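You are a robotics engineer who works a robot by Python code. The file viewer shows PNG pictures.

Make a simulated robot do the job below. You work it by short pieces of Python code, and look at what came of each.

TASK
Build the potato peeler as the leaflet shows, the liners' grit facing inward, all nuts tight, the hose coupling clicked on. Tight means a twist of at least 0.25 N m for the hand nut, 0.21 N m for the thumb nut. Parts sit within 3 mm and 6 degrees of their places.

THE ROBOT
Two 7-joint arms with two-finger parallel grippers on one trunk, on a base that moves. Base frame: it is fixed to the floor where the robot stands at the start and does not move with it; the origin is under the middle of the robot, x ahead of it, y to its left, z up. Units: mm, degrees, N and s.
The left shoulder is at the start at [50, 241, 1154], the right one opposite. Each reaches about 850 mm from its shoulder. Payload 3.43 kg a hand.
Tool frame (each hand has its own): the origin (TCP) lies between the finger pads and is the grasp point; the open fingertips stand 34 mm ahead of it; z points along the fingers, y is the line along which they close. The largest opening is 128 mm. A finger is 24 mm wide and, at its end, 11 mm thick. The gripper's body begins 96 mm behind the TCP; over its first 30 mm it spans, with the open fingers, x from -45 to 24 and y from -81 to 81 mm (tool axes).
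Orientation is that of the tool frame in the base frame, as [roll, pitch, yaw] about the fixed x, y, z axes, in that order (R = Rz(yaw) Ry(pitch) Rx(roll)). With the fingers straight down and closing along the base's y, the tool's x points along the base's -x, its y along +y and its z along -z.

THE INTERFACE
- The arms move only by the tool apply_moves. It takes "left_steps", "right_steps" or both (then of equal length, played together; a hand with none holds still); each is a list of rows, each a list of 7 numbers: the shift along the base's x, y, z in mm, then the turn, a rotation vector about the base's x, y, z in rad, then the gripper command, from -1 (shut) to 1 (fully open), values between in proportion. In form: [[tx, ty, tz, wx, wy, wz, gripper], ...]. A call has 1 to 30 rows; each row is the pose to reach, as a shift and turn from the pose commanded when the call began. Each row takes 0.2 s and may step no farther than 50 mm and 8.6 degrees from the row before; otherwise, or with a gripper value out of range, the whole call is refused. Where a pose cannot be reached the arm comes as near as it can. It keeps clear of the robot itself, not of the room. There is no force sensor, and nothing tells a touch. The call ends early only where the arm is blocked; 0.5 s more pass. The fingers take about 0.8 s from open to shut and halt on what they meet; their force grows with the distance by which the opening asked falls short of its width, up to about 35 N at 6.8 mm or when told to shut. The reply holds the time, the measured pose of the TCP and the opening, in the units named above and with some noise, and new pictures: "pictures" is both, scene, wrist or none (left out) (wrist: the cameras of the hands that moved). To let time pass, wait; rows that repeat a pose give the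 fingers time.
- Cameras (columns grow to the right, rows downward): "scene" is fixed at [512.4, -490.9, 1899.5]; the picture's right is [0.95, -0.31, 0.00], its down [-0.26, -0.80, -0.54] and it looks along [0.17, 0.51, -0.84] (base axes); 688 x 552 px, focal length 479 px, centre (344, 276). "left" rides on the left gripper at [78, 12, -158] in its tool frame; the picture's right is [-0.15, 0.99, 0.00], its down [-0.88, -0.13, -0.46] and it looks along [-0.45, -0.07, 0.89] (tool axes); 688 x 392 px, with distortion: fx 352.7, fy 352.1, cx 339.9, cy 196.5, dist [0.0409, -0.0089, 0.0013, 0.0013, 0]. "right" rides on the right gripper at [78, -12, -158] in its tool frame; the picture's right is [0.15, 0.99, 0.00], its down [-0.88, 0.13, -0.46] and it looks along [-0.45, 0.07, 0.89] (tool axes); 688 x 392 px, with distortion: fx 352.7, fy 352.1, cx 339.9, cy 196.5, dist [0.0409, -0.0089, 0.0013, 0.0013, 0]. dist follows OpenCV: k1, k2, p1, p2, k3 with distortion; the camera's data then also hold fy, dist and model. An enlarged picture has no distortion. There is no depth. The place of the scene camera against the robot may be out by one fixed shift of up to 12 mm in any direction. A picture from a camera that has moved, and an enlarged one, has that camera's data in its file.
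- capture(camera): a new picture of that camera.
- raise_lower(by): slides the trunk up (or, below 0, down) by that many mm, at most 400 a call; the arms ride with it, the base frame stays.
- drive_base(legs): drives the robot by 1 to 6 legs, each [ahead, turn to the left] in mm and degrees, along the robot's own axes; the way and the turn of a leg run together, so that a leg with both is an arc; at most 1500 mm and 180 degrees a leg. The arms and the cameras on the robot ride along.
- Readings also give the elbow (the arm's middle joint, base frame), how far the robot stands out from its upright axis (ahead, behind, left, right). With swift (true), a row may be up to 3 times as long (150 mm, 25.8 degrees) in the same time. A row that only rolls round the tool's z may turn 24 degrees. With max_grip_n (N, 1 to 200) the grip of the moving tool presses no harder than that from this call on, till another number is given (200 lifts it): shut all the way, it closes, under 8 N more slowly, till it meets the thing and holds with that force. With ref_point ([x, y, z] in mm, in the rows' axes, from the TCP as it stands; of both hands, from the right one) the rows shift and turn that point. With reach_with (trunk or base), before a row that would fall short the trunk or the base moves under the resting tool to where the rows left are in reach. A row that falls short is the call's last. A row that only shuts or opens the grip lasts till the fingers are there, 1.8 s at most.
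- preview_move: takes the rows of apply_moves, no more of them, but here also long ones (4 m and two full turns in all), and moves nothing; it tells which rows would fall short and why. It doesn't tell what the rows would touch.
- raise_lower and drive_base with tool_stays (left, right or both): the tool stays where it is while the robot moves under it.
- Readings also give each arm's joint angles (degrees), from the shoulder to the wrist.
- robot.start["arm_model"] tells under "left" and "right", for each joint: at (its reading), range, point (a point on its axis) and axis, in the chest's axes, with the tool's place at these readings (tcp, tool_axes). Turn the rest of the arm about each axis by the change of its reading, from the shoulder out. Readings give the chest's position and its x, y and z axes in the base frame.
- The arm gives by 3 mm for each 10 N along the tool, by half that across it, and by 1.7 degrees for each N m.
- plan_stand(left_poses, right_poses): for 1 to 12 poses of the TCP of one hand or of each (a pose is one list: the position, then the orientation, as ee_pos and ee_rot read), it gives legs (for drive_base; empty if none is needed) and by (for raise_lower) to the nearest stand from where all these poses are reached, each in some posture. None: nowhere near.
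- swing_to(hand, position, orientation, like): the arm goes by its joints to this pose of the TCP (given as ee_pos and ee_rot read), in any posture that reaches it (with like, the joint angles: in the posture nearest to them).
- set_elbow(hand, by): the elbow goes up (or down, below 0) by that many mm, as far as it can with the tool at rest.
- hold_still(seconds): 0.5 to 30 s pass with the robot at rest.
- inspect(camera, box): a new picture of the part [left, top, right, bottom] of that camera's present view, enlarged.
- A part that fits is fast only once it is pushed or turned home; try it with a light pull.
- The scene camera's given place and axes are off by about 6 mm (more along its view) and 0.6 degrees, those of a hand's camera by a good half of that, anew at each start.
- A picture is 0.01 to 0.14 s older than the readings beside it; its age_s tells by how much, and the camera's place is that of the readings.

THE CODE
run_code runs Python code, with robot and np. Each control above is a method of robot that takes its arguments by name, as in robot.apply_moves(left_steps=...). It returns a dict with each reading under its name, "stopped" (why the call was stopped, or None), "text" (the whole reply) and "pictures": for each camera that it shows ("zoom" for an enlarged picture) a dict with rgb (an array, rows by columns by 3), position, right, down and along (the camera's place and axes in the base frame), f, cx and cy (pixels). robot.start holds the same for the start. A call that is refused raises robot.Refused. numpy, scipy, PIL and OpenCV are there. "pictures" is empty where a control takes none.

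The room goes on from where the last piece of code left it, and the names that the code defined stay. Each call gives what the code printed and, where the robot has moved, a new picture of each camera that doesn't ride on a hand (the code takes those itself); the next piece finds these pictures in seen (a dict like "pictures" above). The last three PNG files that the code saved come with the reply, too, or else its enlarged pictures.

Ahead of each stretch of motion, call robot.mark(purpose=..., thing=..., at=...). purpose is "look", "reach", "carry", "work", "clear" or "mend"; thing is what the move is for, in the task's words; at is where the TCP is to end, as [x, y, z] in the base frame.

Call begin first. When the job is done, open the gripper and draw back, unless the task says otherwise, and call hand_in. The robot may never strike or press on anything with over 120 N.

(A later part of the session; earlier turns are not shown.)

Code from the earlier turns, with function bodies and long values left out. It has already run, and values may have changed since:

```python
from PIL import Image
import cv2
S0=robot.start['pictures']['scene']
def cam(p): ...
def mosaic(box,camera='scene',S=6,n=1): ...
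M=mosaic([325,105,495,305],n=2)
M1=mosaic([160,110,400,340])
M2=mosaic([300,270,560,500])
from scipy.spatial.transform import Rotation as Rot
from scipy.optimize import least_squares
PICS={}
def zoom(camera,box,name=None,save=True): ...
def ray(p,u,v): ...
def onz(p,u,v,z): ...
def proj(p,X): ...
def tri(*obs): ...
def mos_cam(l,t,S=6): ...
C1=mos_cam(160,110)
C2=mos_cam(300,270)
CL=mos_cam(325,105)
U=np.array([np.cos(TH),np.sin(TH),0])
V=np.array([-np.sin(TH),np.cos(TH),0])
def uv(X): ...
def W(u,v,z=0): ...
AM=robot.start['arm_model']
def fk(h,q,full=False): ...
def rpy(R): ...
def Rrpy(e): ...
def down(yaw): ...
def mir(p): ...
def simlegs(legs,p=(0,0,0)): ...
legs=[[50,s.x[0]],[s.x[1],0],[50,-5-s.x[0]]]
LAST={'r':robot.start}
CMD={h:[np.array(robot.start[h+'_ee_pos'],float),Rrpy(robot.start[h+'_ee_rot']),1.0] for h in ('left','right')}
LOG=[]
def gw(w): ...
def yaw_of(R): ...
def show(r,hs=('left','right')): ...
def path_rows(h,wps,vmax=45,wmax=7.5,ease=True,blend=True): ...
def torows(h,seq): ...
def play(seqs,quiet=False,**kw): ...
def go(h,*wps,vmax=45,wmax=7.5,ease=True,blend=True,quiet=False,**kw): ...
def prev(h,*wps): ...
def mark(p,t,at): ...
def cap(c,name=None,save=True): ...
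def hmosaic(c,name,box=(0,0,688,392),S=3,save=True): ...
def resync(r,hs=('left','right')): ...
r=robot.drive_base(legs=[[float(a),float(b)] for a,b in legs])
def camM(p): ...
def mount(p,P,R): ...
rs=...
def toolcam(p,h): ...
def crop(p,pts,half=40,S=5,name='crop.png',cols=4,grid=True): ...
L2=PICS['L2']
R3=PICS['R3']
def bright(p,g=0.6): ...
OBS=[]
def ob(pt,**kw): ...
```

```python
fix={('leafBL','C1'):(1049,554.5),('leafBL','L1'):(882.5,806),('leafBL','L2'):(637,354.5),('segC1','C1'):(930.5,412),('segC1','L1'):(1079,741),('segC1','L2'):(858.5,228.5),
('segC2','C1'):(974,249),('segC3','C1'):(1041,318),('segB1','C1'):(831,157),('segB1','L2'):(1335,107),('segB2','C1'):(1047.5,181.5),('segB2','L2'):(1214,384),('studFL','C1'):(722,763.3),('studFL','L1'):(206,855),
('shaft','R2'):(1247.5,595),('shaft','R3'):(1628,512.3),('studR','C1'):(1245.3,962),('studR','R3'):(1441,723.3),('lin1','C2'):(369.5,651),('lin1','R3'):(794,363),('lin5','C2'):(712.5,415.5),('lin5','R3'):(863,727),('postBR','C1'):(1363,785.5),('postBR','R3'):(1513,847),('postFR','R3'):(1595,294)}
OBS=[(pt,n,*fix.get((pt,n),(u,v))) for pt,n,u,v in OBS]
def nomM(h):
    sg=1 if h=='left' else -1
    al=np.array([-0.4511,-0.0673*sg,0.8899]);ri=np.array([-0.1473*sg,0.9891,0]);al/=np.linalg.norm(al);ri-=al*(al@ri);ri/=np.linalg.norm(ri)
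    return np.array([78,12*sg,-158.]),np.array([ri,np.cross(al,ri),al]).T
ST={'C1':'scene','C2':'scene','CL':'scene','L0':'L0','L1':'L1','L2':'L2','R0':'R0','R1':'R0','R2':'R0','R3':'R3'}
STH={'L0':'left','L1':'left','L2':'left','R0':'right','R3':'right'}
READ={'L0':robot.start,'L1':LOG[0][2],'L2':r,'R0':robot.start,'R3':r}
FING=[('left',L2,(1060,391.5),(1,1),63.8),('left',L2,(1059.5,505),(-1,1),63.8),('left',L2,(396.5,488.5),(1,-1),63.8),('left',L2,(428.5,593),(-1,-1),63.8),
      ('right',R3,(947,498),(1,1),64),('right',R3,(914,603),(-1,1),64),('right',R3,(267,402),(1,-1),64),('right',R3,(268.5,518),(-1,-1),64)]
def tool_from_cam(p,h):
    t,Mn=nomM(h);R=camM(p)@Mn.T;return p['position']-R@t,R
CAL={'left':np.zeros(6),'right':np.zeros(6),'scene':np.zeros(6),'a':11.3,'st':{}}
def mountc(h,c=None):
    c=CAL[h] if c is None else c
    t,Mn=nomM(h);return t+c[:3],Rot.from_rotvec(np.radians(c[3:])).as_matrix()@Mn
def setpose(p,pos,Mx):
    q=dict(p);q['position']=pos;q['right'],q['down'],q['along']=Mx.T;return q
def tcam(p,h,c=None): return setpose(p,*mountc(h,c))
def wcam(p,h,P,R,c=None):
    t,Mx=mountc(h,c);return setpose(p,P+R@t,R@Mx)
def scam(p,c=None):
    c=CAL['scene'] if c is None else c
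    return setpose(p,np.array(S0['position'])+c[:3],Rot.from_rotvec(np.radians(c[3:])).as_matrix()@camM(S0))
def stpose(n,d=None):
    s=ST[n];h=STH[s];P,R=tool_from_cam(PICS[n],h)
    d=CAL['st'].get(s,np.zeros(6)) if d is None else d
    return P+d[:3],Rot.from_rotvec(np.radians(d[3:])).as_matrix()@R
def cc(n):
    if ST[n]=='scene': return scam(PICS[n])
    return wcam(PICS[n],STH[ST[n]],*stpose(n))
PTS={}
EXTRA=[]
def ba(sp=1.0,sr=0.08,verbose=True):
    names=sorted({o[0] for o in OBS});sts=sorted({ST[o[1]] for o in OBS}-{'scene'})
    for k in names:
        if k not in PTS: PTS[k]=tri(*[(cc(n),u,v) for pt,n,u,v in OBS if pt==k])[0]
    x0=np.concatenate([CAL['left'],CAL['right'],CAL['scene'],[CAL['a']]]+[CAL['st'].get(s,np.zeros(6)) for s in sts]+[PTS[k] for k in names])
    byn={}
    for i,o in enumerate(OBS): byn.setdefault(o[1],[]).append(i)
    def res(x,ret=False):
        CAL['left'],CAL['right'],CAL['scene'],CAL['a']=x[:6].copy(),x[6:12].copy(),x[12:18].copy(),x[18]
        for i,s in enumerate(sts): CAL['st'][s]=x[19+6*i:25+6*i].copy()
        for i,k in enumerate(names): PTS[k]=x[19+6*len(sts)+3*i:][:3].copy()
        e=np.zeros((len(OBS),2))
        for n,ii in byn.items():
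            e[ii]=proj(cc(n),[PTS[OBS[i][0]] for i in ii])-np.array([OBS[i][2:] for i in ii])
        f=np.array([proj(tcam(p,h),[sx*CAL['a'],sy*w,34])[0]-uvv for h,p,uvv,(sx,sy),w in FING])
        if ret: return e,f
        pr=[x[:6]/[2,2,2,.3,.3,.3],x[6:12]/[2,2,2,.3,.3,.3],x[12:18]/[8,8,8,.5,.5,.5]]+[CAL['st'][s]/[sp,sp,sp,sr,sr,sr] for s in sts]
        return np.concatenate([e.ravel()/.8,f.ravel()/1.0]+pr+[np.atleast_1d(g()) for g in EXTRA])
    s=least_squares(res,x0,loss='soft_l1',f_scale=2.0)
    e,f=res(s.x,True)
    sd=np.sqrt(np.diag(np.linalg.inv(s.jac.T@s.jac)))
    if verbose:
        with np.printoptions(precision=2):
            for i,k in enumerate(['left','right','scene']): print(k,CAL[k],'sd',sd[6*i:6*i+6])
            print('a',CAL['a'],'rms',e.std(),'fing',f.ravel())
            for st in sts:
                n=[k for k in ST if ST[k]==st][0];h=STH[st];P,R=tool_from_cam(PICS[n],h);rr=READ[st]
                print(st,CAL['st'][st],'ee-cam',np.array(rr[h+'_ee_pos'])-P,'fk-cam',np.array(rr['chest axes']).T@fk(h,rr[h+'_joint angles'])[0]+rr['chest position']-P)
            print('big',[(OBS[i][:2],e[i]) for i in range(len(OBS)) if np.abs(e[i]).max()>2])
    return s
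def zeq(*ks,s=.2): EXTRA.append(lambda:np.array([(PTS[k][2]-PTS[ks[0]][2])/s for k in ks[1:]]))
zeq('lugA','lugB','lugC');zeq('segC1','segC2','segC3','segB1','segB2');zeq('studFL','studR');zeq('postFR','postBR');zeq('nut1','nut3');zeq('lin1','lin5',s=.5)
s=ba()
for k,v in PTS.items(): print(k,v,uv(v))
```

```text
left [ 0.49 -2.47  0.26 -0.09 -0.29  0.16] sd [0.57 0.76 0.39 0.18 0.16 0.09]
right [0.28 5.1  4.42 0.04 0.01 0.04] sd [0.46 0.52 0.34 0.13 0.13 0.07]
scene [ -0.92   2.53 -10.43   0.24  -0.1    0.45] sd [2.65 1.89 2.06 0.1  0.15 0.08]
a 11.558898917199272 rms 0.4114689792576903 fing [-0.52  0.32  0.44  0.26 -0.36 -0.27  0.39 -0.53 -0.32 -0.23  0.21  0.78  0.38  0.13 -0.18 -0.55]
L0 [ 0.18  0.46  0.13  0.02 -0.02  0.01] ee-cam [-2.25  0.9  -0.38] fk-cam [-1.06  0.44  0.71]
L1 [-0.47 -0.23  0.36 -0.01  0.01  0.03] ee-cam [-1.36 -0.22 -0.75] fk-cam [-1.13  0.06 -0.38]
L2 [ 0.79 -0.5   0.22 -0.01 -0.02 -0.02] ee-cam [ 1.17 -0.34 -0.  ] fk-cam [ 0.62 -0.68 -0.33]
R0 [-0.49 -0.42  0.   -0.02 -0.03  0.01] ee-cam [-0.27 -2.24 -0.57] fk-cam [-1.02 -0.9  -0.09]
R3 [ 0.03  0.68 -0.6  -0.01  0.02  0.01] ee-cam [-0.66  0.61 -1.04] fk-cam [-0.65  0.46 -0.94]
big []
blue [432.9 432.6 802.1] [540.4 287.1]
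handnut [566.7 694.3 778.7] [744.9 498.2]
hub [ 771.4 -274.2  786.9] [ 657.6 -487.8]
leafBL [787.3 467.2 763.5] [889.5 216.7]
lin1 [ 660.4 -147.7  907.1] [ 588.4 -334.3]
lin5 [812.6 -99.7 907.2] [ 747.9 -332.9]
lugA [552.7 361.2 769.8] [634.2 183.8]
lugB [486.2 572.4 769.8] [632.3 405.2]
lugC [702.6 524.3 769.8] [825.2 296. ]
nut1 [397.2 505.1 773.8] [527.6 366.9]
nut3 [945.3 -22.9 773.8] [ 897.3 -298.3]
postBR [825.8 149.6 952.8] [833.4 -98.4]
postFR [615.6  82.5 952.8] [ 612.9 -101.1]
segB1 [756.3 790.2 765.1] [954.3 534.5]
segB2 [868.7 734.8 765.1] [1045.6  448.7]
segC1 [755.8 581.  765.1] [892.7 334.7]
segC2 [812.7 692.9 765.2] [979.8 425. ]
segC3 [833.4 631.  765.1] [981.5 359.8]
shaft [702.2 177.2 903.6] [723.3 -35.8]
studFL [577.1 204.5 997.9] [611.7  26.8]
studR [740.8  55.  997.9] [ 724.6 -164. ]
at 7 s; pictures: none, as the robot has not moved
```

```python
def snap(h,name,X=None,half=57,box=None,save=True,r=None):
    """enlarged picture of a hand camera round world point X; returns calibrated cam"""
    if box is None:
        if h=='scene':
            u,v=proj(scam(S0),X)[0];hh=half*552/688;Wd,H=688,552
        else:
            p0=robot.capture(camera=h)['pictures'][h]
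            u,v=proj(wcam(p0,h,*tool_from_cam(p0,h)),X)[0];hh=half*392/688;Wd,H=688,392
        u=np.clip(u,half,Wd-half);v=np.clip(v,hh,H-hh)
        box=[round(u-half),round(v-hh),round(u+half),round(v+hh)]
    p=dict(robot.inspect(camera=h,box=[int(b) for b in box])['pictures']['zoom'])
    p['cx']-=.5;p['cy']-=.5
    PICS[name]=p;reg(name,h)
    if save: Image.fromarray(p['rgb']).save(name+'.png')
    return cc(name)
def reg(name,h):
    if h=='scene': ST[name]='scene';return
    p=PICS[name]
    for n,s in list(ST.items()):
        if n!=name and s!='scene' and STH[s]==h and READ[s]['t']==LAST['r']['t'] : ST[name]=s;return
    ST[name]=name;STH[name]=h;READ[name]=LAST['r']
def circ(c,rad,n=72,a0=0,a1=360):
    a=np.radians(np.linspace(a0,a1,n+1));return np.array(c,float)+rad*np.stack([np.cos(a),np.sin(a),0*a],1)
def over(p,curves,name='ov.png',S=2,g=1.0,box=None,ret=False):
    im=bright(p,g)
    l,t=0,0
    if box is not None: l,t,r_,b=box;im=im[t:b,l:r_]
    im=cv2.resize(im,None,fx=S,fy=S,interpolation=cv2.INTER_CUBIC)
    cols=[(255,0,255),(0,255,255),(255,255,0),(255,0,0),(0,255,0),(0,120,255)]
    for i,c in enumerate(curves):
        q=((proj(p,c)-[l,t]+.5)*S-.5)
        if len(q)==1: cv2.drawMarker(im,tuple(int(round(a)) for a in q[0]),cols[i%6],cv2.MARKER_CROSS,14,1)
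        else: cv2.polylines(im,[np.round(q*16).astype(np.int32)],False,cols[i%6],1,cv2.LINE_AA,4)
    if ret: return im
    Image.fromarray(im).save(name)
def fitcirc(p,c,rad,z=None,rng=4,pol=0,a0=0,a1=360,fixr=False,it=3,n=90,ch=None,verbose=True):
    """fit horizontal circle at height z to image edges. pol>0: brighter outside"""
    from scipy.ndimage import map_coordinates,gaussian_filter
    im=p['rgb'].astype(float)
    if ch is not None: im=(im@np.array(ch,float))[...,None]
    im=gaussian_filter(im,(.8,.8,0))
    c=np.array(c,float)
    if z is not None:c[2]=z
    arcs=a0 if isinstance(a0,list) else [(a0,a1)]
    a=np.radians(np.concatenate([np.linspace(x,y,max(4,int(n*(y-x)/360)),endpoint=False) for x,y in arcs]));D=np.stack([np.cos(a),np.sin(a),0*a],1)
    for k in range(it):
        rr=np.linspace(-rng,rng,61)*(1 if k==0 else .5);pts=[]
        for d in D:
            X=c+np.outer(rad+rr,d);q=proj(p,X)
            if q.min()<1 or q[:,0].max()>im.shape[1]-2 or q[:,1].max()>im.shape[0]-2: continue
            v=np.stack([map_coordinates(im[...,j],[q[:,1],q[:,0]],order=1) for j in range(im.shape[2])],1)
            gdt=np.gradient(v,axis=0);gm=np.linalg.norm(gdt,axis=1) if pol==0 else pol*gdt.sum(1)
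            j=np.argmax(gm[1:-1])+1;w=np.clip(gm[max(0,j-4):j+5]-.6*gm[j],0,None)
            if gm[j]<=0: continue
            pts.append(c+(rad+(rr[max(0,j-4):j+5]@w)/w.sum())*d)
        pts=np.array(pts)
        s=least_squares(lambda x:np.linalg.norm(pts[:,:2]-x[:2],axis=1)-(rad if fixr else x[2]),[c[0],c[1],rad],loss='cauchy',f_scale=.15)
        c[:2]=s.x[:2]
        if not fixr: rad=s.x[2]
    if verbose: print('circle',np.round(c,2).tolist(),'r %.2f'%rad,'mad %.2f'%np.median(np.abs(s.fun)),'n',len(pts))
    return c,rad
B=np.array([702.2,177.2,0]);ZT=760
seal=onz(cc('L2'),818,457,768);print(seal,uv(seal))
ps=snap('left','seal0',seal)
pr=snap('right','shaft0',B+[0,0,860],half=60)
pq=snap('scene','shaft1',B+[0,0,860],half=57)
```

```text
[857.7 541.  768. ] [978.4 266.6]
at 7 s; pictures: seal0.png, shaft0.png, shaft1.png
```

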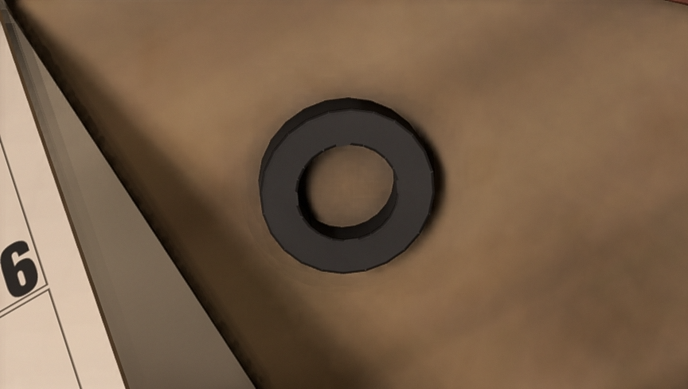

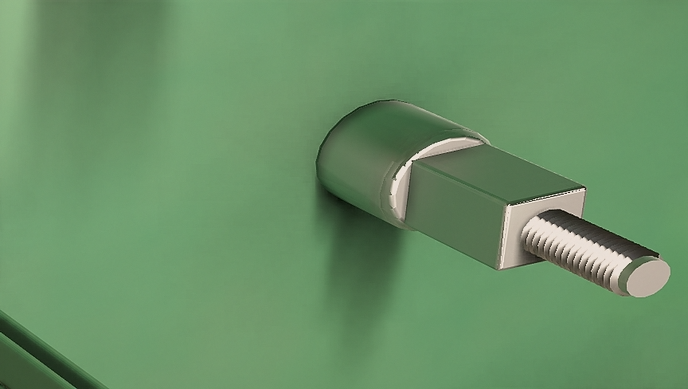

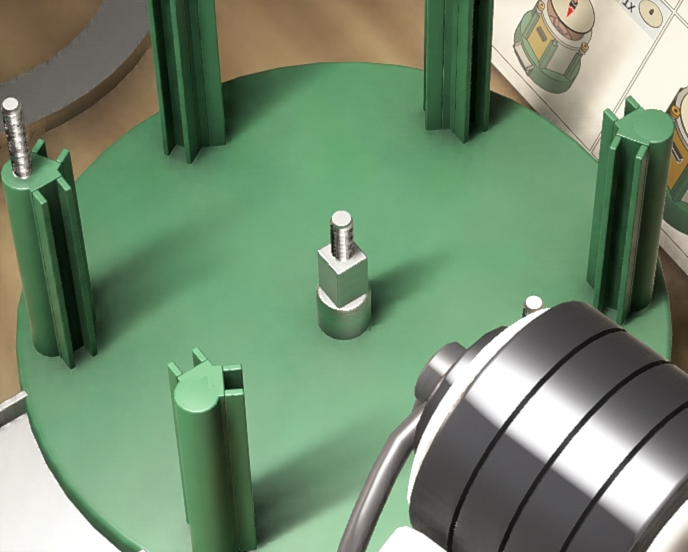

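```python
def sq(c,side,ang,z=None):
    a=np.radians(ang+45+90*np.arange(5));c=np.array(c,float)
    if z is not None:c[2]=z
    return c+side/np.sqrt(2)*np.stack([np.cos(a),np.sin(a),0*a],1)
def near(p,X,uvv):
    q=proj(p,X);return np.array([q[np.argmin(np.linalg.norm(q-u,axis=1))]-u for u in np.array(uvv,float)]).ravel()
def f(x):
    side,ang,z2,z1=x
    return np.concatenate([near(pr,sq(B,side,ang,z2),[(505,205),(586,187),(499,269)]),near(pr,sq(B,side,ang,z1),[(413,161),(484,144),(404,223)]),near(pq,sq(B,side,ang,z2),[(318,251),(336,275),(368,257)]),near(pq,sq(B,side,ang,z1),[(337,308),(368,290)])])
s=least_squares(f,[16,17,880,848]);print(s.x,s.fun)
side,ang,z2,z1=s.x
im1=over(pr,[sq(B,side,ang,z2),sq(B,side,ang,z1),circ(B+[0,0,z1],12),circ(B+[0,0,820],12),circ(B+[0,0,903.6],4)],ret=True)
c,rad=fitcirc(ps,seal,21,z=770,a0=-60,a1=80)
c2,rad2=fitcirc(ps,seal,12,z=770,a0=130,a1=260,pol=-1,rng=2)
im2=over(ps,[circ(c,rad),circ(c-[0,0,10],rad),circ(c,12.5),circ(c-[0,0,10],12.5)],ret=True,g=.6)
Image.fromarray(np.vstack([im1,im2])).save('ov.png')
fitcirc(cc('C1'),B+[0,0,820],150,a0=[(20,40),(60,100),(120,150),(230,330)],rng=6)
fitcirc(cc('R3'),B+[0,0,820],150,a0=[(210,330)],rng=6)
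fitcirc(cc('L2'),B+[0,0,820],150,a0=[(50,120)],rng=6)
```

```text
[ 15.1  18.7 877.6 851. ] [ 1.8 -1.7 -1.  -2.4 -0.2 -1.  -1.1 -1.4  1.6 -2.3  1.7 -1.4 -0.5 -1.6  2.1 -2.1 -1.2 -1.4  2.1 -0.6 -0.8  0.2]
circle [858.92, 540.16, 770.0] r 21.11 mad 0.08 n 35
circle [854.92, 541.07, 770.0] r 9.18 mad 0.15 n 32
circle [701.36, 176.42, 820.0] r 149.54 mad 1.39 n 47
circle [701.31, 172.03, 820.0] r 142.63 mad 2.05 n 30
circle [702.27, 182.36, 820.0] r 150.44 mad 1.39 n 17
at 7 s; pictures: ov.png
```

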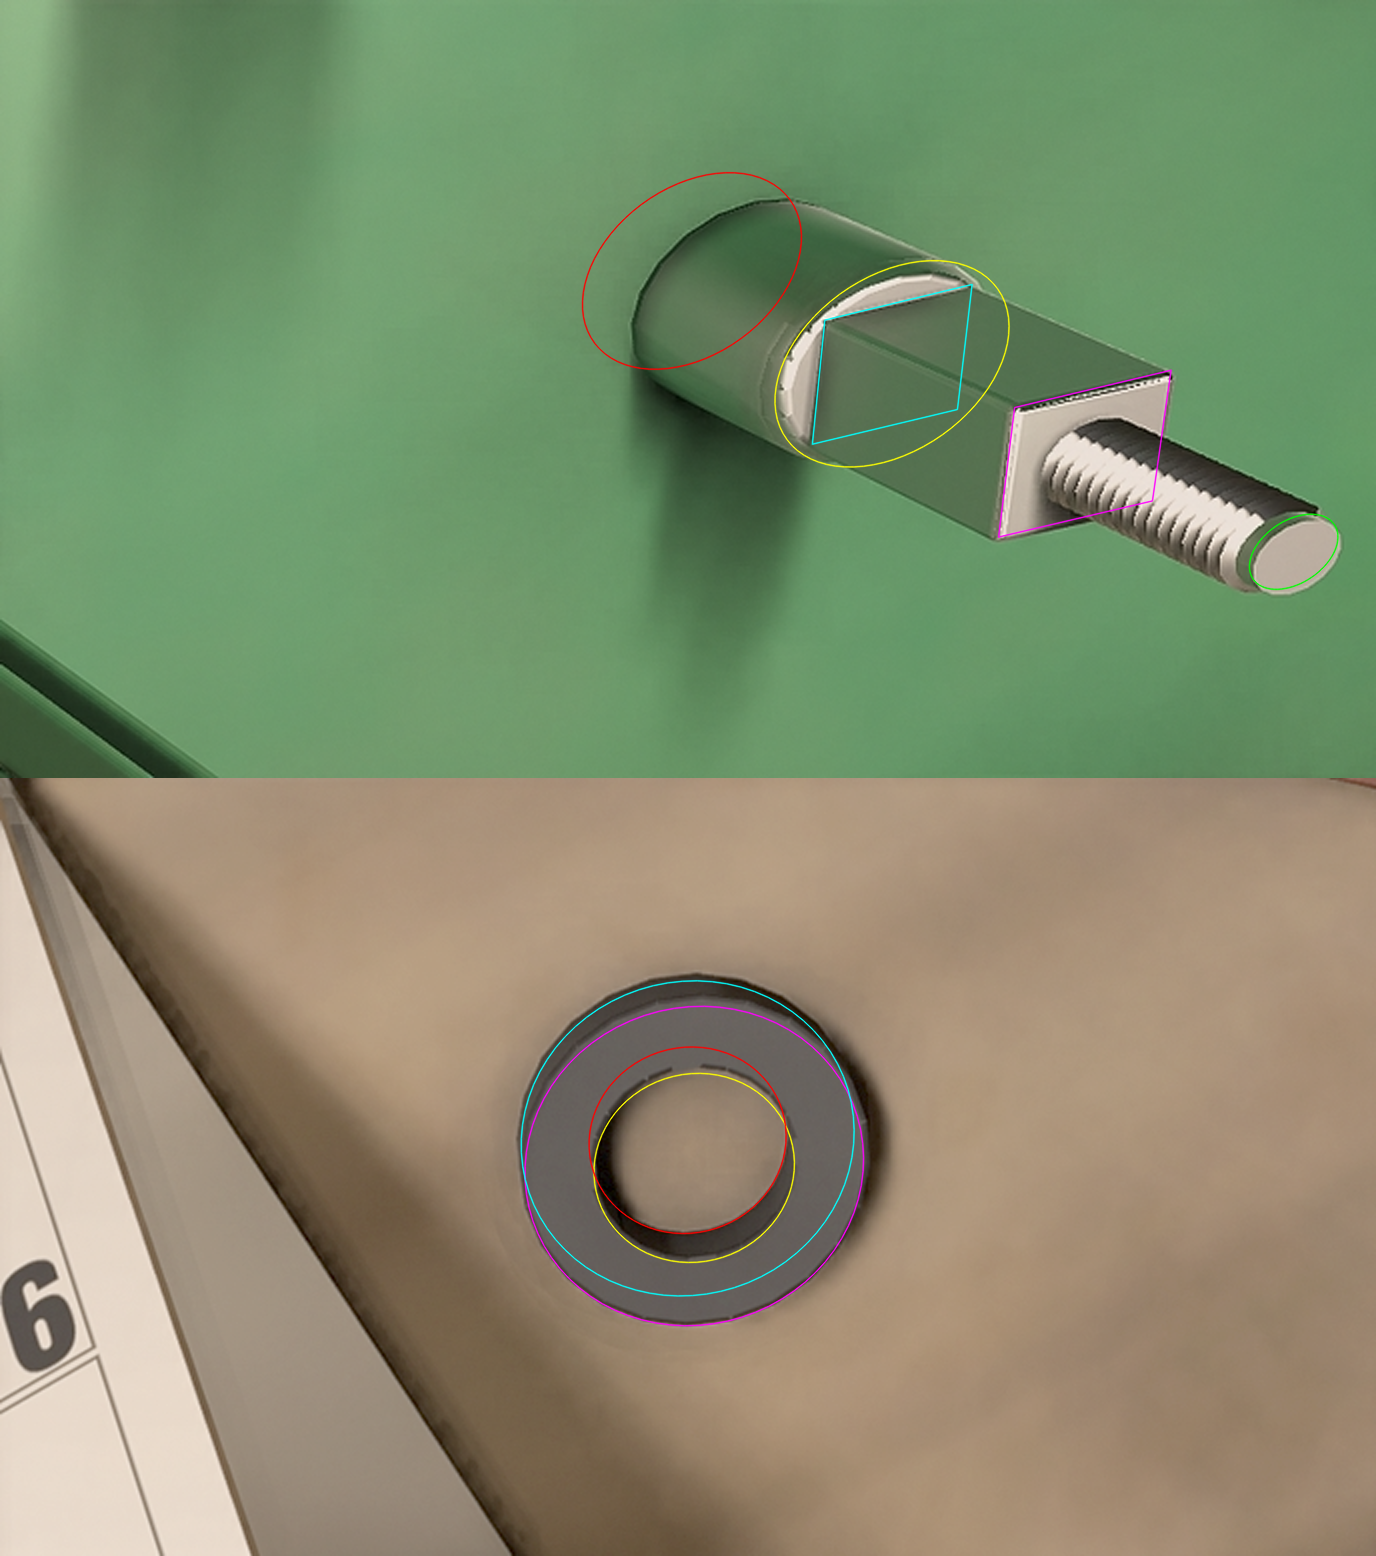

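```python
def cres(p,c,rad,uvs):
    return np.array([np.linalg.norm(onz(p,u,v,c[2])[:2]-np.array(c)[:2])-rad for u,v in uvs])
s=least_squares(lambda x:np.concatenate([cres(pr,B+[0,0,x[0]],x[1],[(316,163),(324,137),(350,111.5),(385,99.5),(319,180)]),cres(pq,B+[0,0,x[0]],x[1],[(345,339),(326,332),(364,332)])]),[828,12]);print(s.x,s.fun)
s=least_squares(lambda x:cres(ps,[x[0],x[1],770],x[2],[(262,195),(345,273),(434,185),(350,110),(285,248),(408,248),(290,132),(410,132)]),[858,540,22]);print(s.x,s.fun)
seal=np.array([*s.x[:2],770])
print(uv(seal))
for yaw in [17,50,107,-73]:
    print(yaw);prev('left',(seal+[-15,0,130],yaw,60),(seal+[0,0,25],yaw,60))
```

```text
[828.3  11.9] [-0.   0.  -0.2 -0.4  0.1  0.3 -0.4  0.5]
[858.4 540.6  21.5] [-0.   0.1 -0.1 -0.1 -0.2  0.1  0.3 -0. ]
[979.  266.1]
17
left hand would fall short: row 8, 9 (row 8: joint 1, 2 at its end (1 is at the shoulder); short by 27.0 mm and 0.0 degrees; another posture of the arm reaches the last pose; with reach_with the robot looks for a place from which the rows are in reach)
50
left hand would fall short: row 10, 11 (row 10: joint 1, 2 at its end (1 is at the shoulder); short by 24.0 mm and 0.0 degrees; another posture of the arm reaches the last pose; with reach_with the robot looks for a place from which the rows are in reach)
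107
left hand would fall short: row 18, 19 (row 18: joint 1, 2 at its end (1 is at the shoulder); short by 26.0 mm and 0.0 degrees; another posture of the arm reaches the last pose; with reach_with the robot looks for a place from which the rows are in reach)
-73
left hand would fall short: row 12, 13 (row 12: joint 1, 2 at its end (1 is at the shoulder); short by 27.0 mm and 0.0 degrees; another posture of the arm reaches the last pose; with reach_with the robot looks for a place from which the rows are in reach)
at 7 s; pictures: scene
```

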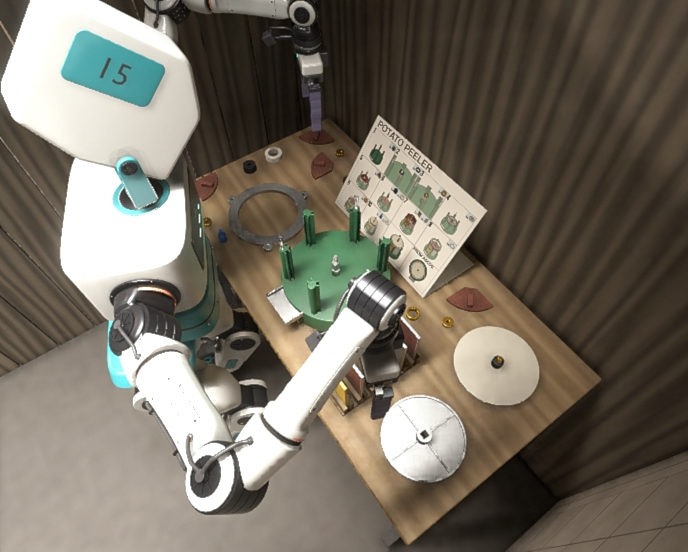

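```python
ST['rob2']='scene';p=cc('rob2');T0=np.array([360.5,457.4,1107.8])
for nm,(u,v),y in [('box top out',(374,170),0),('box out',(385,213),0),('box bottom',(365,222),-20),('ring L',(286,180),0),('ring R',(352,165),0),('white L',(298,205),0),('white R',(353,195),0),('cam L',(191,160),0),('cam bot',(211,180),0),('cam top',(210,140),0),('wrist L',(235,95),0),('wrist R',(326,85),0),('body bot L',(322,280),-81),('body bot R',(368,275),-81),('tip',(388,374),-70)]:
    o,d=ray(p,u,v);X=o+d*(T0[1]+y-o[1])/d[1];print(nm,(X-T0)*[-1,1,-1])
P,R=stpose('L2')
p=snap('scene','hand1',P+[0,0,130],half=75)
def chest(r=None):
    r=r or LAST['r'];return np.array(r['chest position']),np.array(r['chest axes']).T
def swivel(h,pts):
    S,E,Wr=pts[1],pts[3],pts[5];n=(Wr-S)/np.linalg.norm(Wr-S);e=E-S-n*((E-S)@n)
    dn=np.array([0,0,-1.]);dn=dn-n*(dn@n);dn/=np.linalg.norm(dn);out=np.cross(n,dn)*(1 if h=='left' else -1)
    return np.degrees(np.arctan2(e@out,e@dn))
def ik(h,P,R,sw,q0,ch=None):
    cp,cR=ch or chest();Pc=cR.T@(np.array(P)-cp);Rc=cR.T@R;rg=np.array(AM[h]['range'])
    def f(q):
        p,r_,pts,_=fk(h,q,True)
        return np.concatenate([p-Pc,200*Rot.from_matrix(r_@Rc.T).as_rotvec(),[.3*(swivel(h,pts)-sw)]])
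    s=least_squares(f,np.clip(q0,rg[:,0]+.1,rg[:,1]-.1),bounds=rg.T,max_nfev=60)
    return s.x,np.linalg.norm(s.fun[:6]),swivel(h,fk(h,s.x,True)[2])
for h in ['left','right']:
    print(h,swivel(h,fk(h,LAST['r'][h+'_joint angles'],True)[2]), np.array(fk(h,[0]*7,True)[3]))
```

```text
box top out [ -50.7    0.  -138.2]
box out [-46.3   0.  -91.5]
box bottom [ -28.5  -20.  -100.8]
ring L [  25.5    0.  -144.8]
ring R [ -33.8    0.  -147.3]
white L [  24.9    0.  -117.6]
white R [ -24.7   -0.  -117. ]
cam L [  92.2   -0.  -180.3]
cam bot [  84.9    0.  -158.3]
cam top [  70.     0.  -195.1]
wrist L [  34.9    0.  -230.2]
wrist R [ -37.7   -0.  -225.1]
body bot L [ 17.9 -81.  -95.1]
body bot R [-21.6 -81.  -90.3]
tip [ -0.6 -70.   42.2]
left 120.8806973912301 [[ 0. -1.  0.]
 [ 1.  0.  0.]
 [-0.  0.  1.]
 [ 0. -1.  0.]
 [-0.  0.  1.]
 [-0. -1.  0.]
 [-0.  0.  1.]]
right 79.66871185397372 [[ 0. -1.  0.]
 [-1.  0. -0.]
 [ 0. -0. -1.]
 [-0. -1.  0.]
 [ 0. -0. -1.]
 [-0. -1.  0.]
 [ 0. -0. -1.]]
at 7 s; pictures: hand1.png
```

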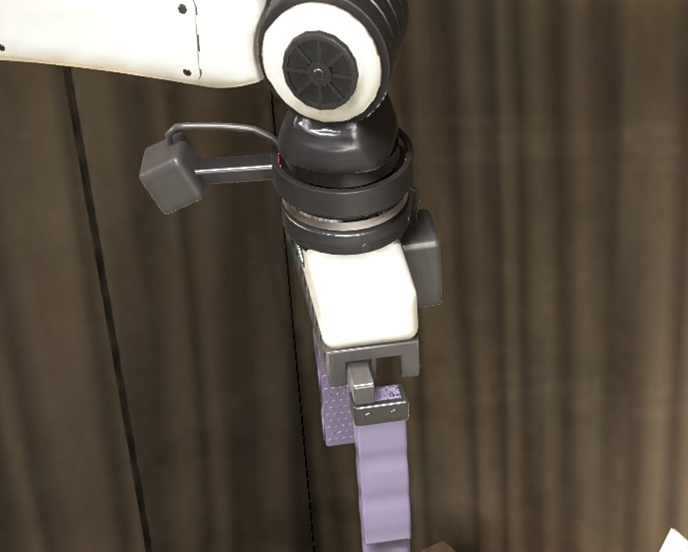

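```python
def lean(yaw,tilt):
    """tilt>0: hand leans back toward its camera side, about closing axis"""
    return down(yaw)@Rot.from_rotvec([0,-np.radians(tilt),0]).as_matrix()
Rs=lean(-73,10);print(np.round(Rs[:,2]*100))
def tip(P,R): return np.array(P)-34*R[:,2]   # TCP for fingertips' centre at P
HB=np.array([[x,y,z] for x in(-24,24) for y in(-81,0,81) for z in(-96,-135)]+[[-45,y,z] for y in(-25,25) for z in(-105,-145)]+[[x,y,z] for x in (65,95) for y in (-27,27) for z in(-155,-195)]+[[x,y,34] for x in(-12,12) for y in(-75,75)]+[[x,y,-236] for x in(-45,45) for y in(-45,45)],float)
def swingsim(h,q0,q1,n=9):
    cp,cR=chest()
    for s in np.linspace(0,1,n):
        P,R,pts,_=fk(h,np.array(q0)*(1-s)+np.array(q1)*s,True);P=cR@P+cp;R=cR@R;X=P+HB@R.T;E=cR@pts[3]+cp
        print('%.2f'%s,'tcp uv',uv(P),'z %.0f'%P[2],'hand u[%.0f %.0f] v[%.0f %.0f] zmin %.0f'%((X@U).min(),(X@U).max(),(X@V).min(),(X@V).max(),X[:,2].min()),'elbow',uv(E),'%.0f'%E[2])
q0=LAST['r']['left_joint angles']
Pg=tip(seal+[0,0,-6.5],Rs);print(Pg)
Pa=Pg+W(-35,25,170)
for sw in [70,85,100]:
    q,e,s_=ik('left',Pa,Rs,sw,[100,45,-90,70,100,-90,-60]);print(sw,q,e,s_, ik('left',Pg,Rs,sw,q), ik('left',B+[0,0,1070],Rs,sw,q),ik('left',B+[0,0,865],Rs,sw,q))
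q,e,s_=ik('left',Pa,Rs,90,[100,45,-90,70,100,-90,-60])
swingsim('left',q0,q)
```

```text
[  5. -17. -98.]
[856.7 546.3 797. ]
70 [  72.6   61.3  -55.7   80.    86.2 -100.9  -51.2] 1.6082891108928493e-13 70.0 (array([ 55.9,  48.9, -52.7,  63.5,  74.8, -84.1, -60.5]), np.float64(1.8602355937443978e-12), np.float64(70.00000000000034)) (array([  89.7,   17.5,  -61.9,   96.8,   91. , -108.1,   11.6]), np.float64(2.138770071828011e-11), np.float64(70.00000000026559)) (array([ 67.9,  22.6, -74.3, 102.7,  70. , -90.8,   7.8]), np.float64(2.6448179074813336e-13), np.float64(69.99999999999996))
85 [ 92.3  64.5 -84.8  80.   97.6 -91.1 -51.5] 7.674819276640012e-12 85.0000000002365 (array([ 66.8,  52.4, -74. ,  63.5,  87.3, -76.2, -59.2]), np.float64(7.137708074516668e-12), np.float64(85.00000000000173)) (array([100.6,  21.5, -75.8,  96.8, 100.6, -96.7,  10.4]), np.float64(3.2874704770461263e-13), np.float64(85.0)) (array([ 80.3,  24.3, -88.9, 102.7,  78.9, -79.4,  11. ]), np.float64(1.6723584498343252e-13), np.float64(85.0))
100 [ 113.4   62.8 -115.5   80.   109.1  -81.6  -53.7] 1.0432227365397982e-12 99.99999999999885 (array([ 79.6,  53. , -97. ,  63.5, 100.2, -68.2, -59.7]), np.float64(3.116860752076453e-13), np.float64(100.00000000000001)) (array([112.4,  22.9, -90.4,  96.8, 110.3, -85.8,   7.4]), np.float64(4.1145918307847247e-13), np.float64(100.00000000000001)) (array([  92.8,   23. , -103.5,  102.7,   87.6,  -67.6,   12.5]), np.float64(2.641655410116855e-13), np.float64(99.99999999999916))
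0.00 tcp uv [863.8 279.7] z 1108 hand u[766 922] v[196 364] zmin 1074 elbow [634.4 474.5] 1347
0.12 tcp uv [875.7 376. ] z 1118 hand u[763 919] v[298 469] zmin 1081 elbow [592.3 527.8] 1329
0.25 tcp uv [871.9 445.9] z 1097 hand u[754 912] v[367 550] zmin 1053 elbow [563.2 568.5] 1291
0.38 tcp uv [867.4 477.6] z 1052 hand u[752 911] v[397 593] zmin 1003 elbow [552.7 593.1] 1242
0.50 tcp uv [870.9 470.3] z 1002 hand u[764 927] v[392 608] zmin 948 elbow [562.4 600.4] 1193
0.62 tcp uv [882.8 433. ] z 963 hand u[793 954] v[361 586] zmin 907 elbow [589.3 591.6] 1156
0.75 tcp uv [900.  381.1] z 943 hand u[823 987] v[322 543] zmin 889 elbow [626.6 569.8] 1139
0.88 tcp uv [920.2 331.3] z 944 hand u[841 1012] v[290 486] zmin 898 elbow [665.3 539.5] 1146
1.00 tcp uv [944. 297.] z 967 hand u[863 1025] v[271 424] zmin 931 elbow [695.5 505.7] 1177
at 7 s; pictures: none, as the robot has not moved
```

```python
mark('reach','black seal ring',Pg)
def swing(h,P,R,q):
    r=robot.swing_to(hand=h,position=[float(a) for a in P],orientation=[float(a) for a in rpy(R)],like=[float(a) for a in q])
    CMD[h][0]=np.array(P,float);CMD[h][1]=R;LAST['r']=r;LOG.append((r['t'],{h:list(CMD[h]) for h in CMD},r));show(r,(h,));return r
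r=swing('left',Pa,Rs,q)
ps=snap('left','seal1',seal,half=80)
cap('left','f')
over(ps,[circ(seal,21.5),circ(seal,12.6)],S=1,g=.7)
```

```text
left pos [816.6 560.3 967.4] err [0.7 0.3 0.4] yaw -73.1 rerr [-0.15  0.16 -0.13] w 127.6 q [ 96.8  64.3 -91.   79.4 100.  -89.6 -52. ] chestz 1151.3 t 11.8
at 12 s; pictures: scene, seal1.png, f.png, ov.png
```

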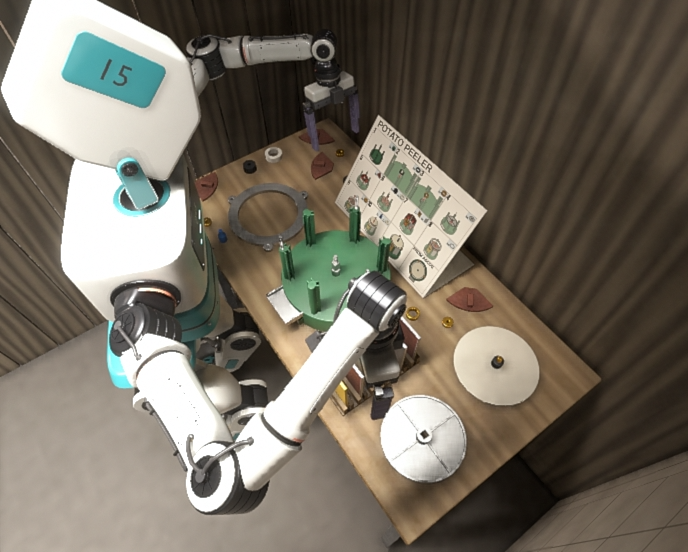

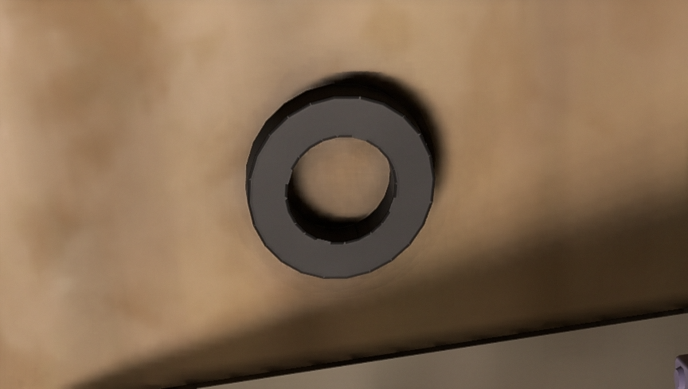

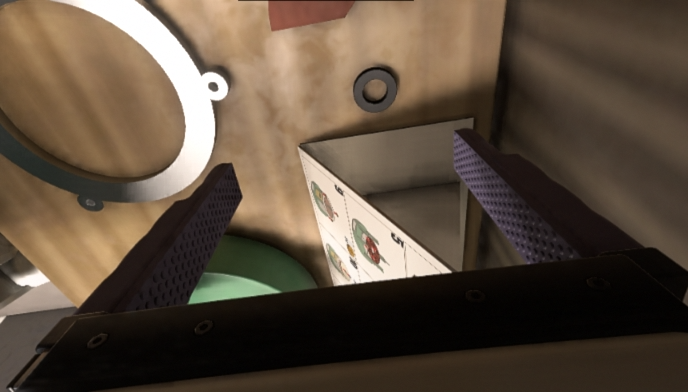

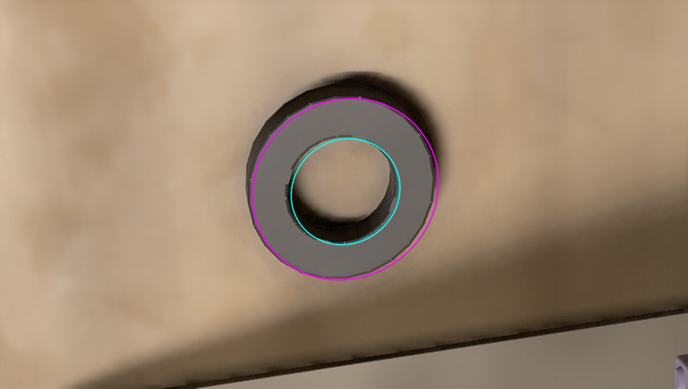

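```python
c,rad=fitcirc(ps,onz(ps,341.5,188,770),21.5,rng=1.5)
c2,rad2=fitcirc(ps,c,12.6,rng=1.2)
ob('seal',seal1=proj(ps,c)[0],seal0=proj(cc('seal0'),seal)[0])
def off(n):
    P,R=stpose(n);h=STH[ST[n]];return P-CMD[h][0],np.degrees(Rot.from_matrix(R@CMD[h][1].T).as_rotvec())
d,dr=off('seal1');print(d,dr)
Pg=tip(np.array([c[0],c[1],763.8]),Rs)-d
r=go('left',(Pg+[0,0,55],None,66),(Pg+[0,0,12],None,62),(Pg,None,62),vmax=40)
ps=snap('left','seal2',c,half=110)
c3,rad=fitcirc(ps,c,21.5,rng=1.5)
P,R=stpose('seal2');print('seal in tool',R.T@(c3-P))
over(ps,[circ(c,21.5),circ(c,12.6)],S=1,g=.7)
```

```text
circle [857.3, 540.64, 770.0] r 21.42 mad 0.09 n 90
circle [857.28, 540.68, 770.0] r 12.67 mad 0.12 n 90
[ 0.4 -0.3  1.6] [-0.   0.2  0.2]
left pos [855.7 544.2 796.3] err [ 0.5 -2.3  0.6] yaw -73.2 rerr [ 0.1   0.03 -0.2 ] w 62.4 q [ 77.7  53.  -94.2  63.5  98.5 -69.  -59.7] chestz 1154.8 t 13.6
circle [857.61, 541.06, 770.0] r 21.76 mad 0.42 n 90
seal in tool [-1.5  0.2 26.4]
at 14 s; pictures: scene, seal2.png, ov.png
```

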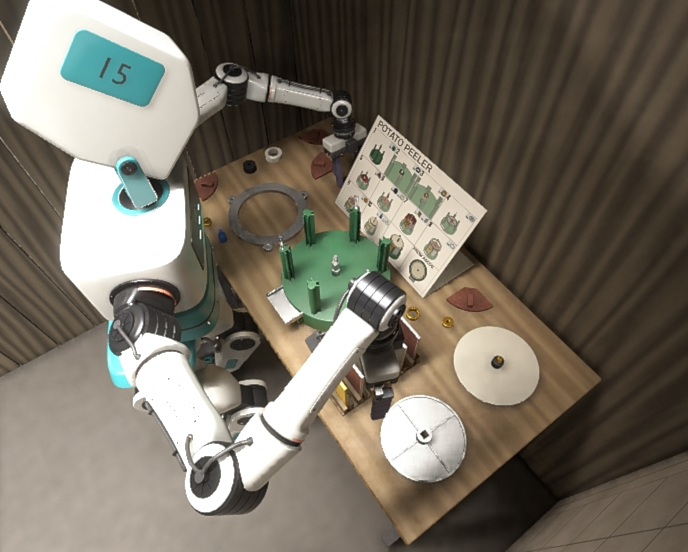

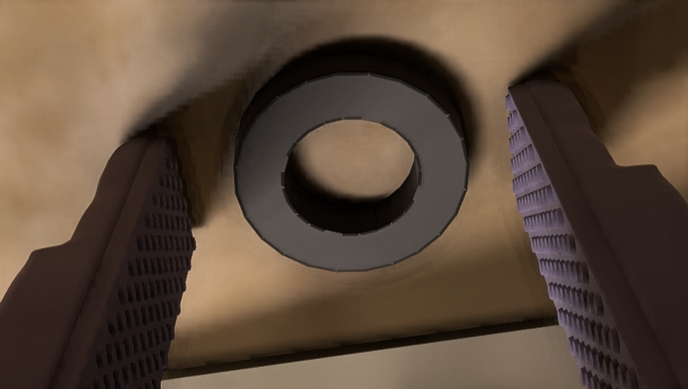

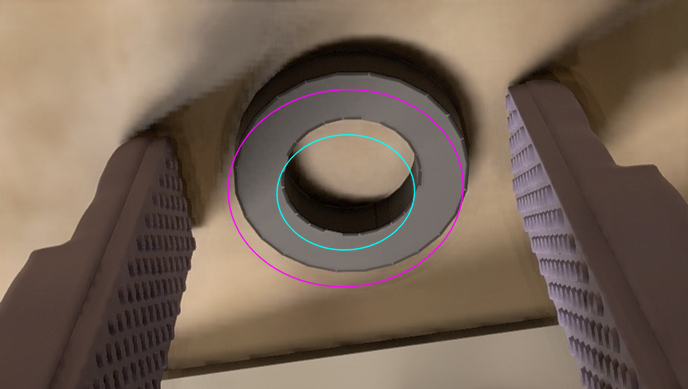

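```python
c3,rad=fitcirc(ps,onz(ps,351.5,174,770),21.2,rng=1.0)
c4,rad4=fitcirc(ps,c3,12.5,rng=1.0)
print(off('seal2'), PICS['seal2']['age_s'])
ps2=snap('left','seal2b',c,half=110,save=False)
c5,rad=fitcirc(ps2,c3,21.2,rng=1.0);print(off('seal2b'))
ob('seal',seal2=proj(ps,c3)[0])
s=ba()
for k in ['seal','lugA','shaft','segC1']: print(k,PTS[k])
for n in ['seal0','seal1','seal2']:
    p=cc(n);fitcirc(p,PTS['seal'],21.4,rng=1);fitcirc(p,PTS['seal'],12.6,rng=1)
```

```text
circle [857.82, 543.84, 770.0] r 21.08 mad 0.10 n 90
circle [857.8, 543.92, 770.0] r 12.44 mad 0.12 n 90
(array([0.5, 0.2, 0.1]), array([ 0.2,  0.1, -0.1])) 0.047
circle [857.82, 543.84, 770.0] r 21.08 mad 0.10 n 90
(array([0.5, 0.2, 0.1]), array([ 0.2,  0.1, -0.1]))
left [ 0.03 -2.61  0.04 -0.12 -0.15  0.15] sd [0.45 0.68 0.35 0.16 0.12 0.08]
right [0.08 5.02 4.35 0.02 0.07 0.03] sd [0.44 0.51 0.34 0.13 0.13 0.07]
scene [  0.57   2.55 -10.86   0.25  -0.01   0.48] sd [2.39 1.86 2.05 0.1  0.13 0.07]
a 11.552871644804352 rms 0.4093817173109743 fing [-0.6   0.36  0.41  0.3  -0.27 -0.31  0.36 -0.49 -0.33 -0.15  0.21  0.84  0.41  0.09 -0.23 -0.59]
L0 [ 0.1   0.39  0.24  0.02 -0.02  0.01] ee-cam [-2.25  0.9  -0.38] fk-cam [-1.06  0.44  0.71]
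L1 [-0.6  -0.31  0.43 -0.01  0.01  0.04] ee-cam [-1.36 -0.22 -0.75] fk-cam [-1.13  0.06 -0.38]
L2 [ 0.53 -0.61 -0.02 -0.02 -0.01 -0.02] ee-cam [ 1.17 -0.34 -0.  ] fk-cam [ 0.62 -0.68 -0.33]
R0 [-0.49 -0.35  0.   -0.02 -0.03  0.01] ee-cam [-0.27 -2.24 -0.57] fk-cam [-1.02 -0.9  -0.09]
R3 [-0.14  0.73 -0.77 -0.01  0.03  0.01] ee-cam [-0.66  0.61 -1.04] fk-cam [-0.65  0.46 -0.94]
seal1 [ 0.51  0.77 -0.17  0.02 -0.01  0.  ] ee-cam [ 0.29  0.59 -1.19] fk-cam [ 0.42  0.01 -2.07]
seal2 [ 0.07 -0.63  0.39 -0.   -0.   -0.  ] ee-cam [ 0.01 -2.53  0.54] fk-cam [ 0.43 -1.38  0.1 ]
big []
seal [858.4 540.8 766.6]
lugA [551.9 361.4 769.7]
shaft [701.5 177.1 903.7]
segC1 [754.8 581.2 764.7]
circle [858.48, 540.54, 766.56] r 21.70 mad 0.14 n 90
circle [858.41, 540.53, 766.56] r 12.62 mad 0.14 n 90
circle [858.39, 540.77, 766.56] r 21.61 mad 0.09 n 90
circle [858.38, 540.8, 766.56] r 12.77 mad 0.11 n 90
circle [858.4, 540.81, 766.56] r 21.54 mad 0.11 n 90
circle [858.39, 540.88, 766.56] r 12.72 mad 0.12 n 90
at 14 s; pictures: 109_zoom.png
```

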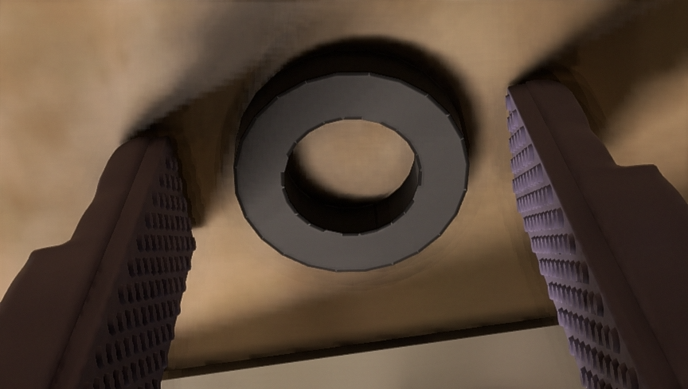

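```python
seal=PTS['seal'].copy()
ims=[over(cc(n),[circ(seal,21.6),circ(seal,12.7),circ([*seal[:2],758],21.6),circ([*seal[:2],758],12.7)],S=2,g=.5,ret=True) for n in ['seal2','seal1']]
Image.fromarray(np.vstack(ims)).save('ov.png')
P,R=stpose('seal2');print(P,R.T@(seal-P),P+34*R[:,2])
```

```text
[855.8 546.1 796.2] [-0.7  1.  30.2] [857.4 540.6 762.6]
at 14 s; pictures: ov.png
```

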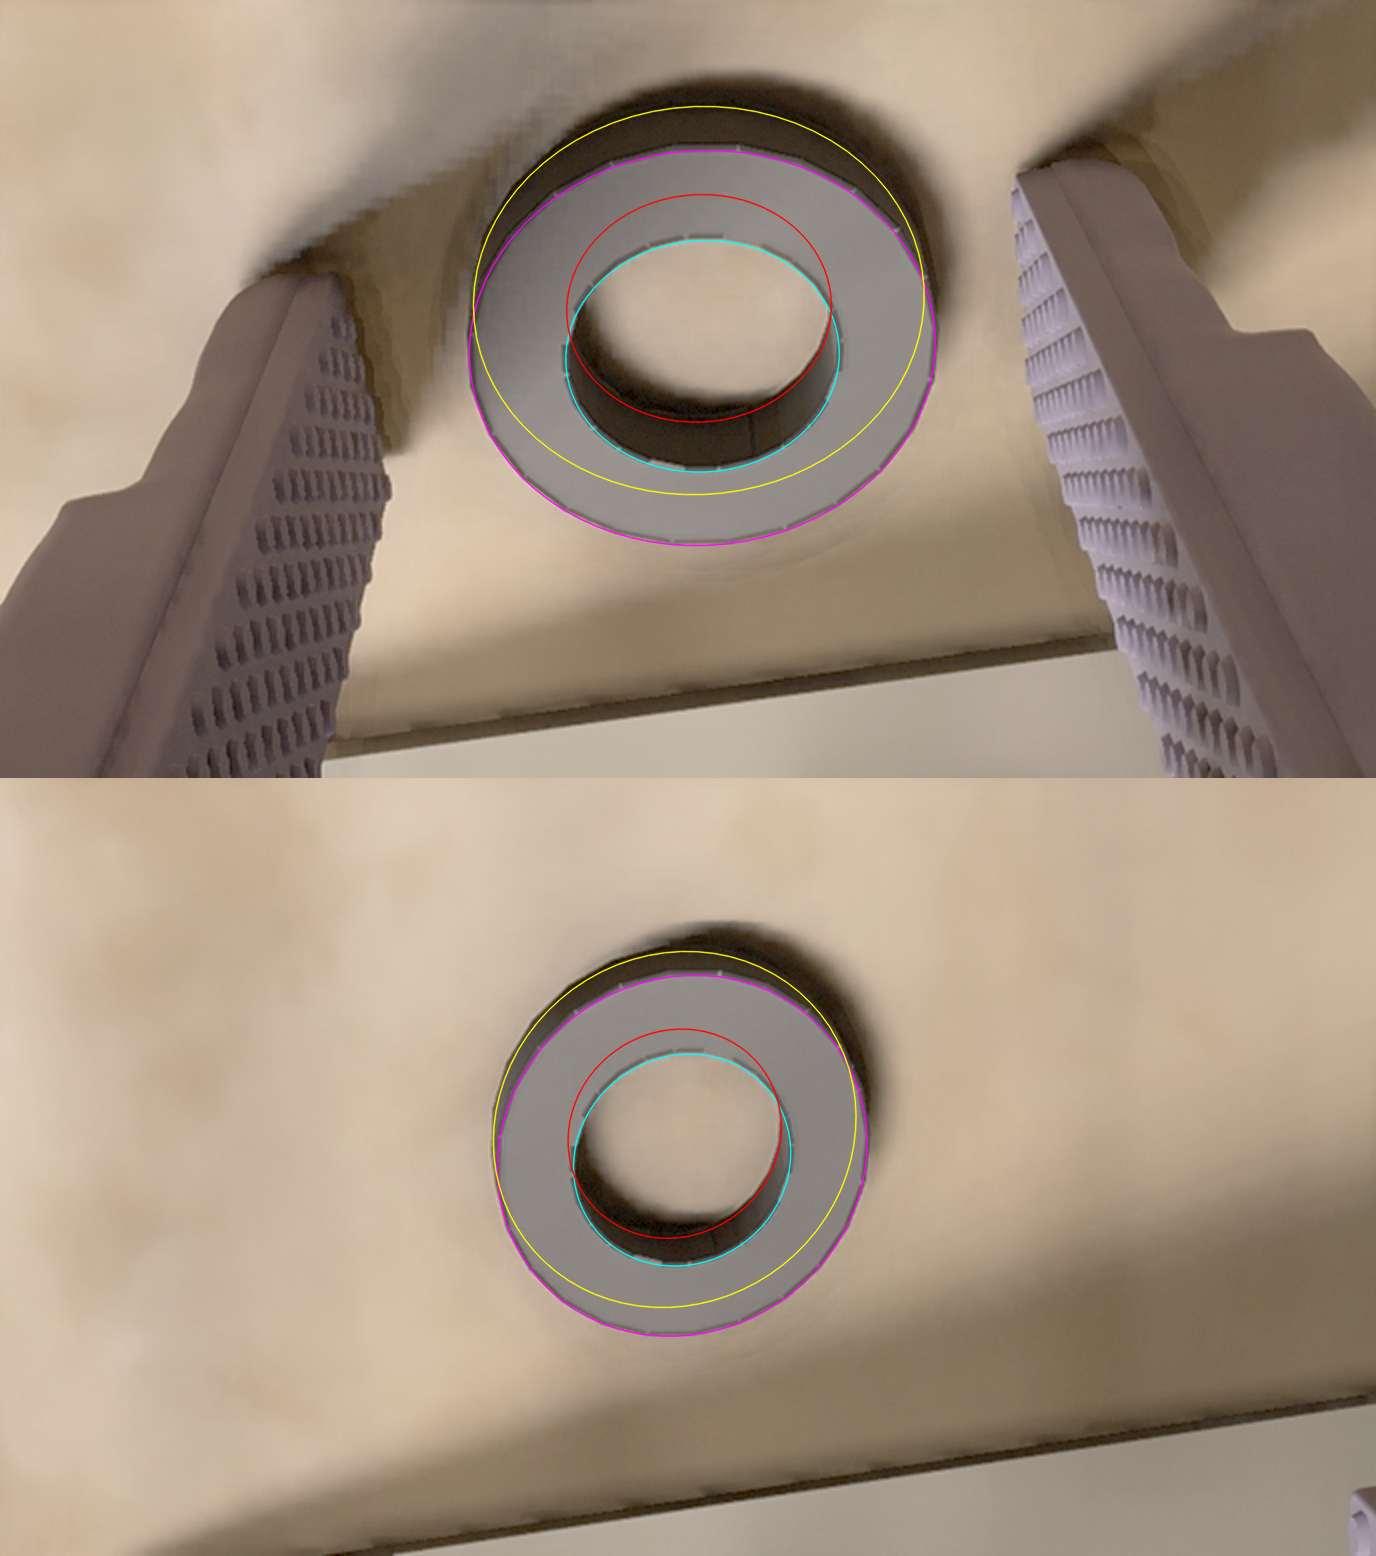

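```python
ZT=757.5
def grip(h,w,n=None,wait=0,P=None,**kw):
    seq=[(CMD[h][0].copy() if P is None else np.array(P,float),CMD[h][1],gw(w))]*(1+wait)
    if n: kw['max_grip_n']=n
    return play({h:seq},**kw)
go('left',(CMD['left'][0]+[0.9,0.3,-2],None,54),quiet=True)
r=grip('left',0,n=20)
ps=snap('left','seal3',seal,half=110)
fitcirc(ps,seal,21.6,rng=1.5);fitcirc(ps,seal,12.7,rng=1.5)
```

```text
left pos [856.1 545.4 794.6] err [ 0.  -1.4  0.9] yaw -73.1 rerr [ 0.19  0.06 -0.1 ] w 41.7 q [ 77.6  52.8 -94.2  63.1  98.4 -69.  -59.8] chestz 1154.8 t 16.0
circle [858.14, 541.17, 766.56] r 21.48 mad 0.10 n 90
circle [858.09, 541.22, 766.56] r 12.68 mad 0.10 n 90
at 16 s; pictures: scene, seal3.png
```

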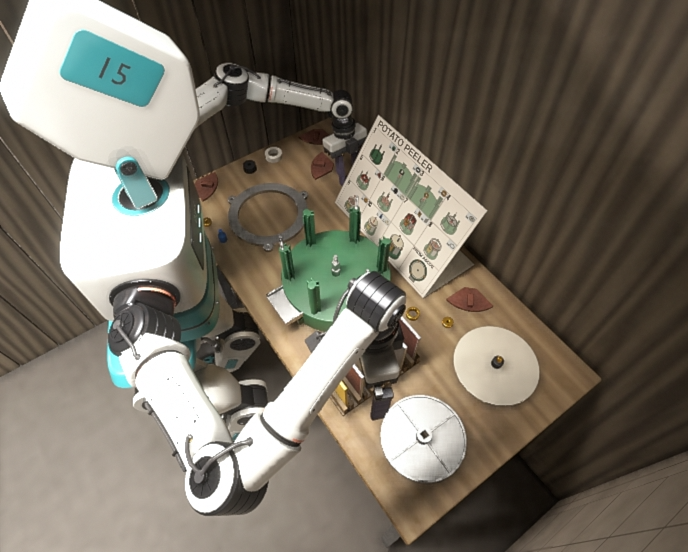

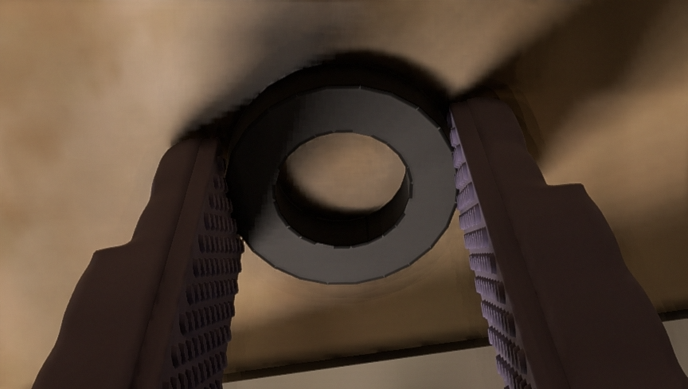

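```python
c,_=fitcirc(ps,seal,21.6,rng=1.0,verbose=False)
P,R=stpose('seal3');hs=R.T@(c-P);print('seal top in tool',hs)
B=np.array([*PTS['shaft'][:2],0])
def tcpfor(X,hs,R): return np.array(X)-R@hs
T=tcpfor(B+[0,0,925],hs,Rs)
mark('carry','black seal ring',tcpfor(B+[0,0,838],hs,Rs))
P0=CMD['left'][0]
r=go('left',(P0+W(-8,3,45),None,None),(W(860,255,960),None,None),(W(745,140,1025),None,None),(T+W(0,20,50),None,None),(T,None,None))
ps=snap('left','seal4',B+[0,0,890],half=130)
cap('left','f')
P,R=stpose('seal4');sc=P+R@hs
over(ps,[circ(sc,21.6),circ(sc,12.7),circ(B+[0,0,828.3],11.9),sq(B,15.3,17.6,877.6),sq(B,15.3,17.6,851),circ(B+[0,0,903.6],4)],S=2,g=.7)
print(sc-B,off('seal4'))
```

```text
seal top in tool [-1.  -0.  29.6]
left pos [698.4 183.6 953.5] err [-1.4  0.6 -0.5] yaw -73.0 rerr [0.1  0.03 0.  ] w 41.6 q [ 96.8  25.6 -92.1 104.6  94.2 -79.6  11.5] chestz 1153.5 t 19.4
[  0.3  -1.1 924.9] (array([ 0.3, -1.1, -0.1]), array([0. , 0. , 0.1]))
at 19 s; pictures: scene, seal4.png, f.png, ov.png
```

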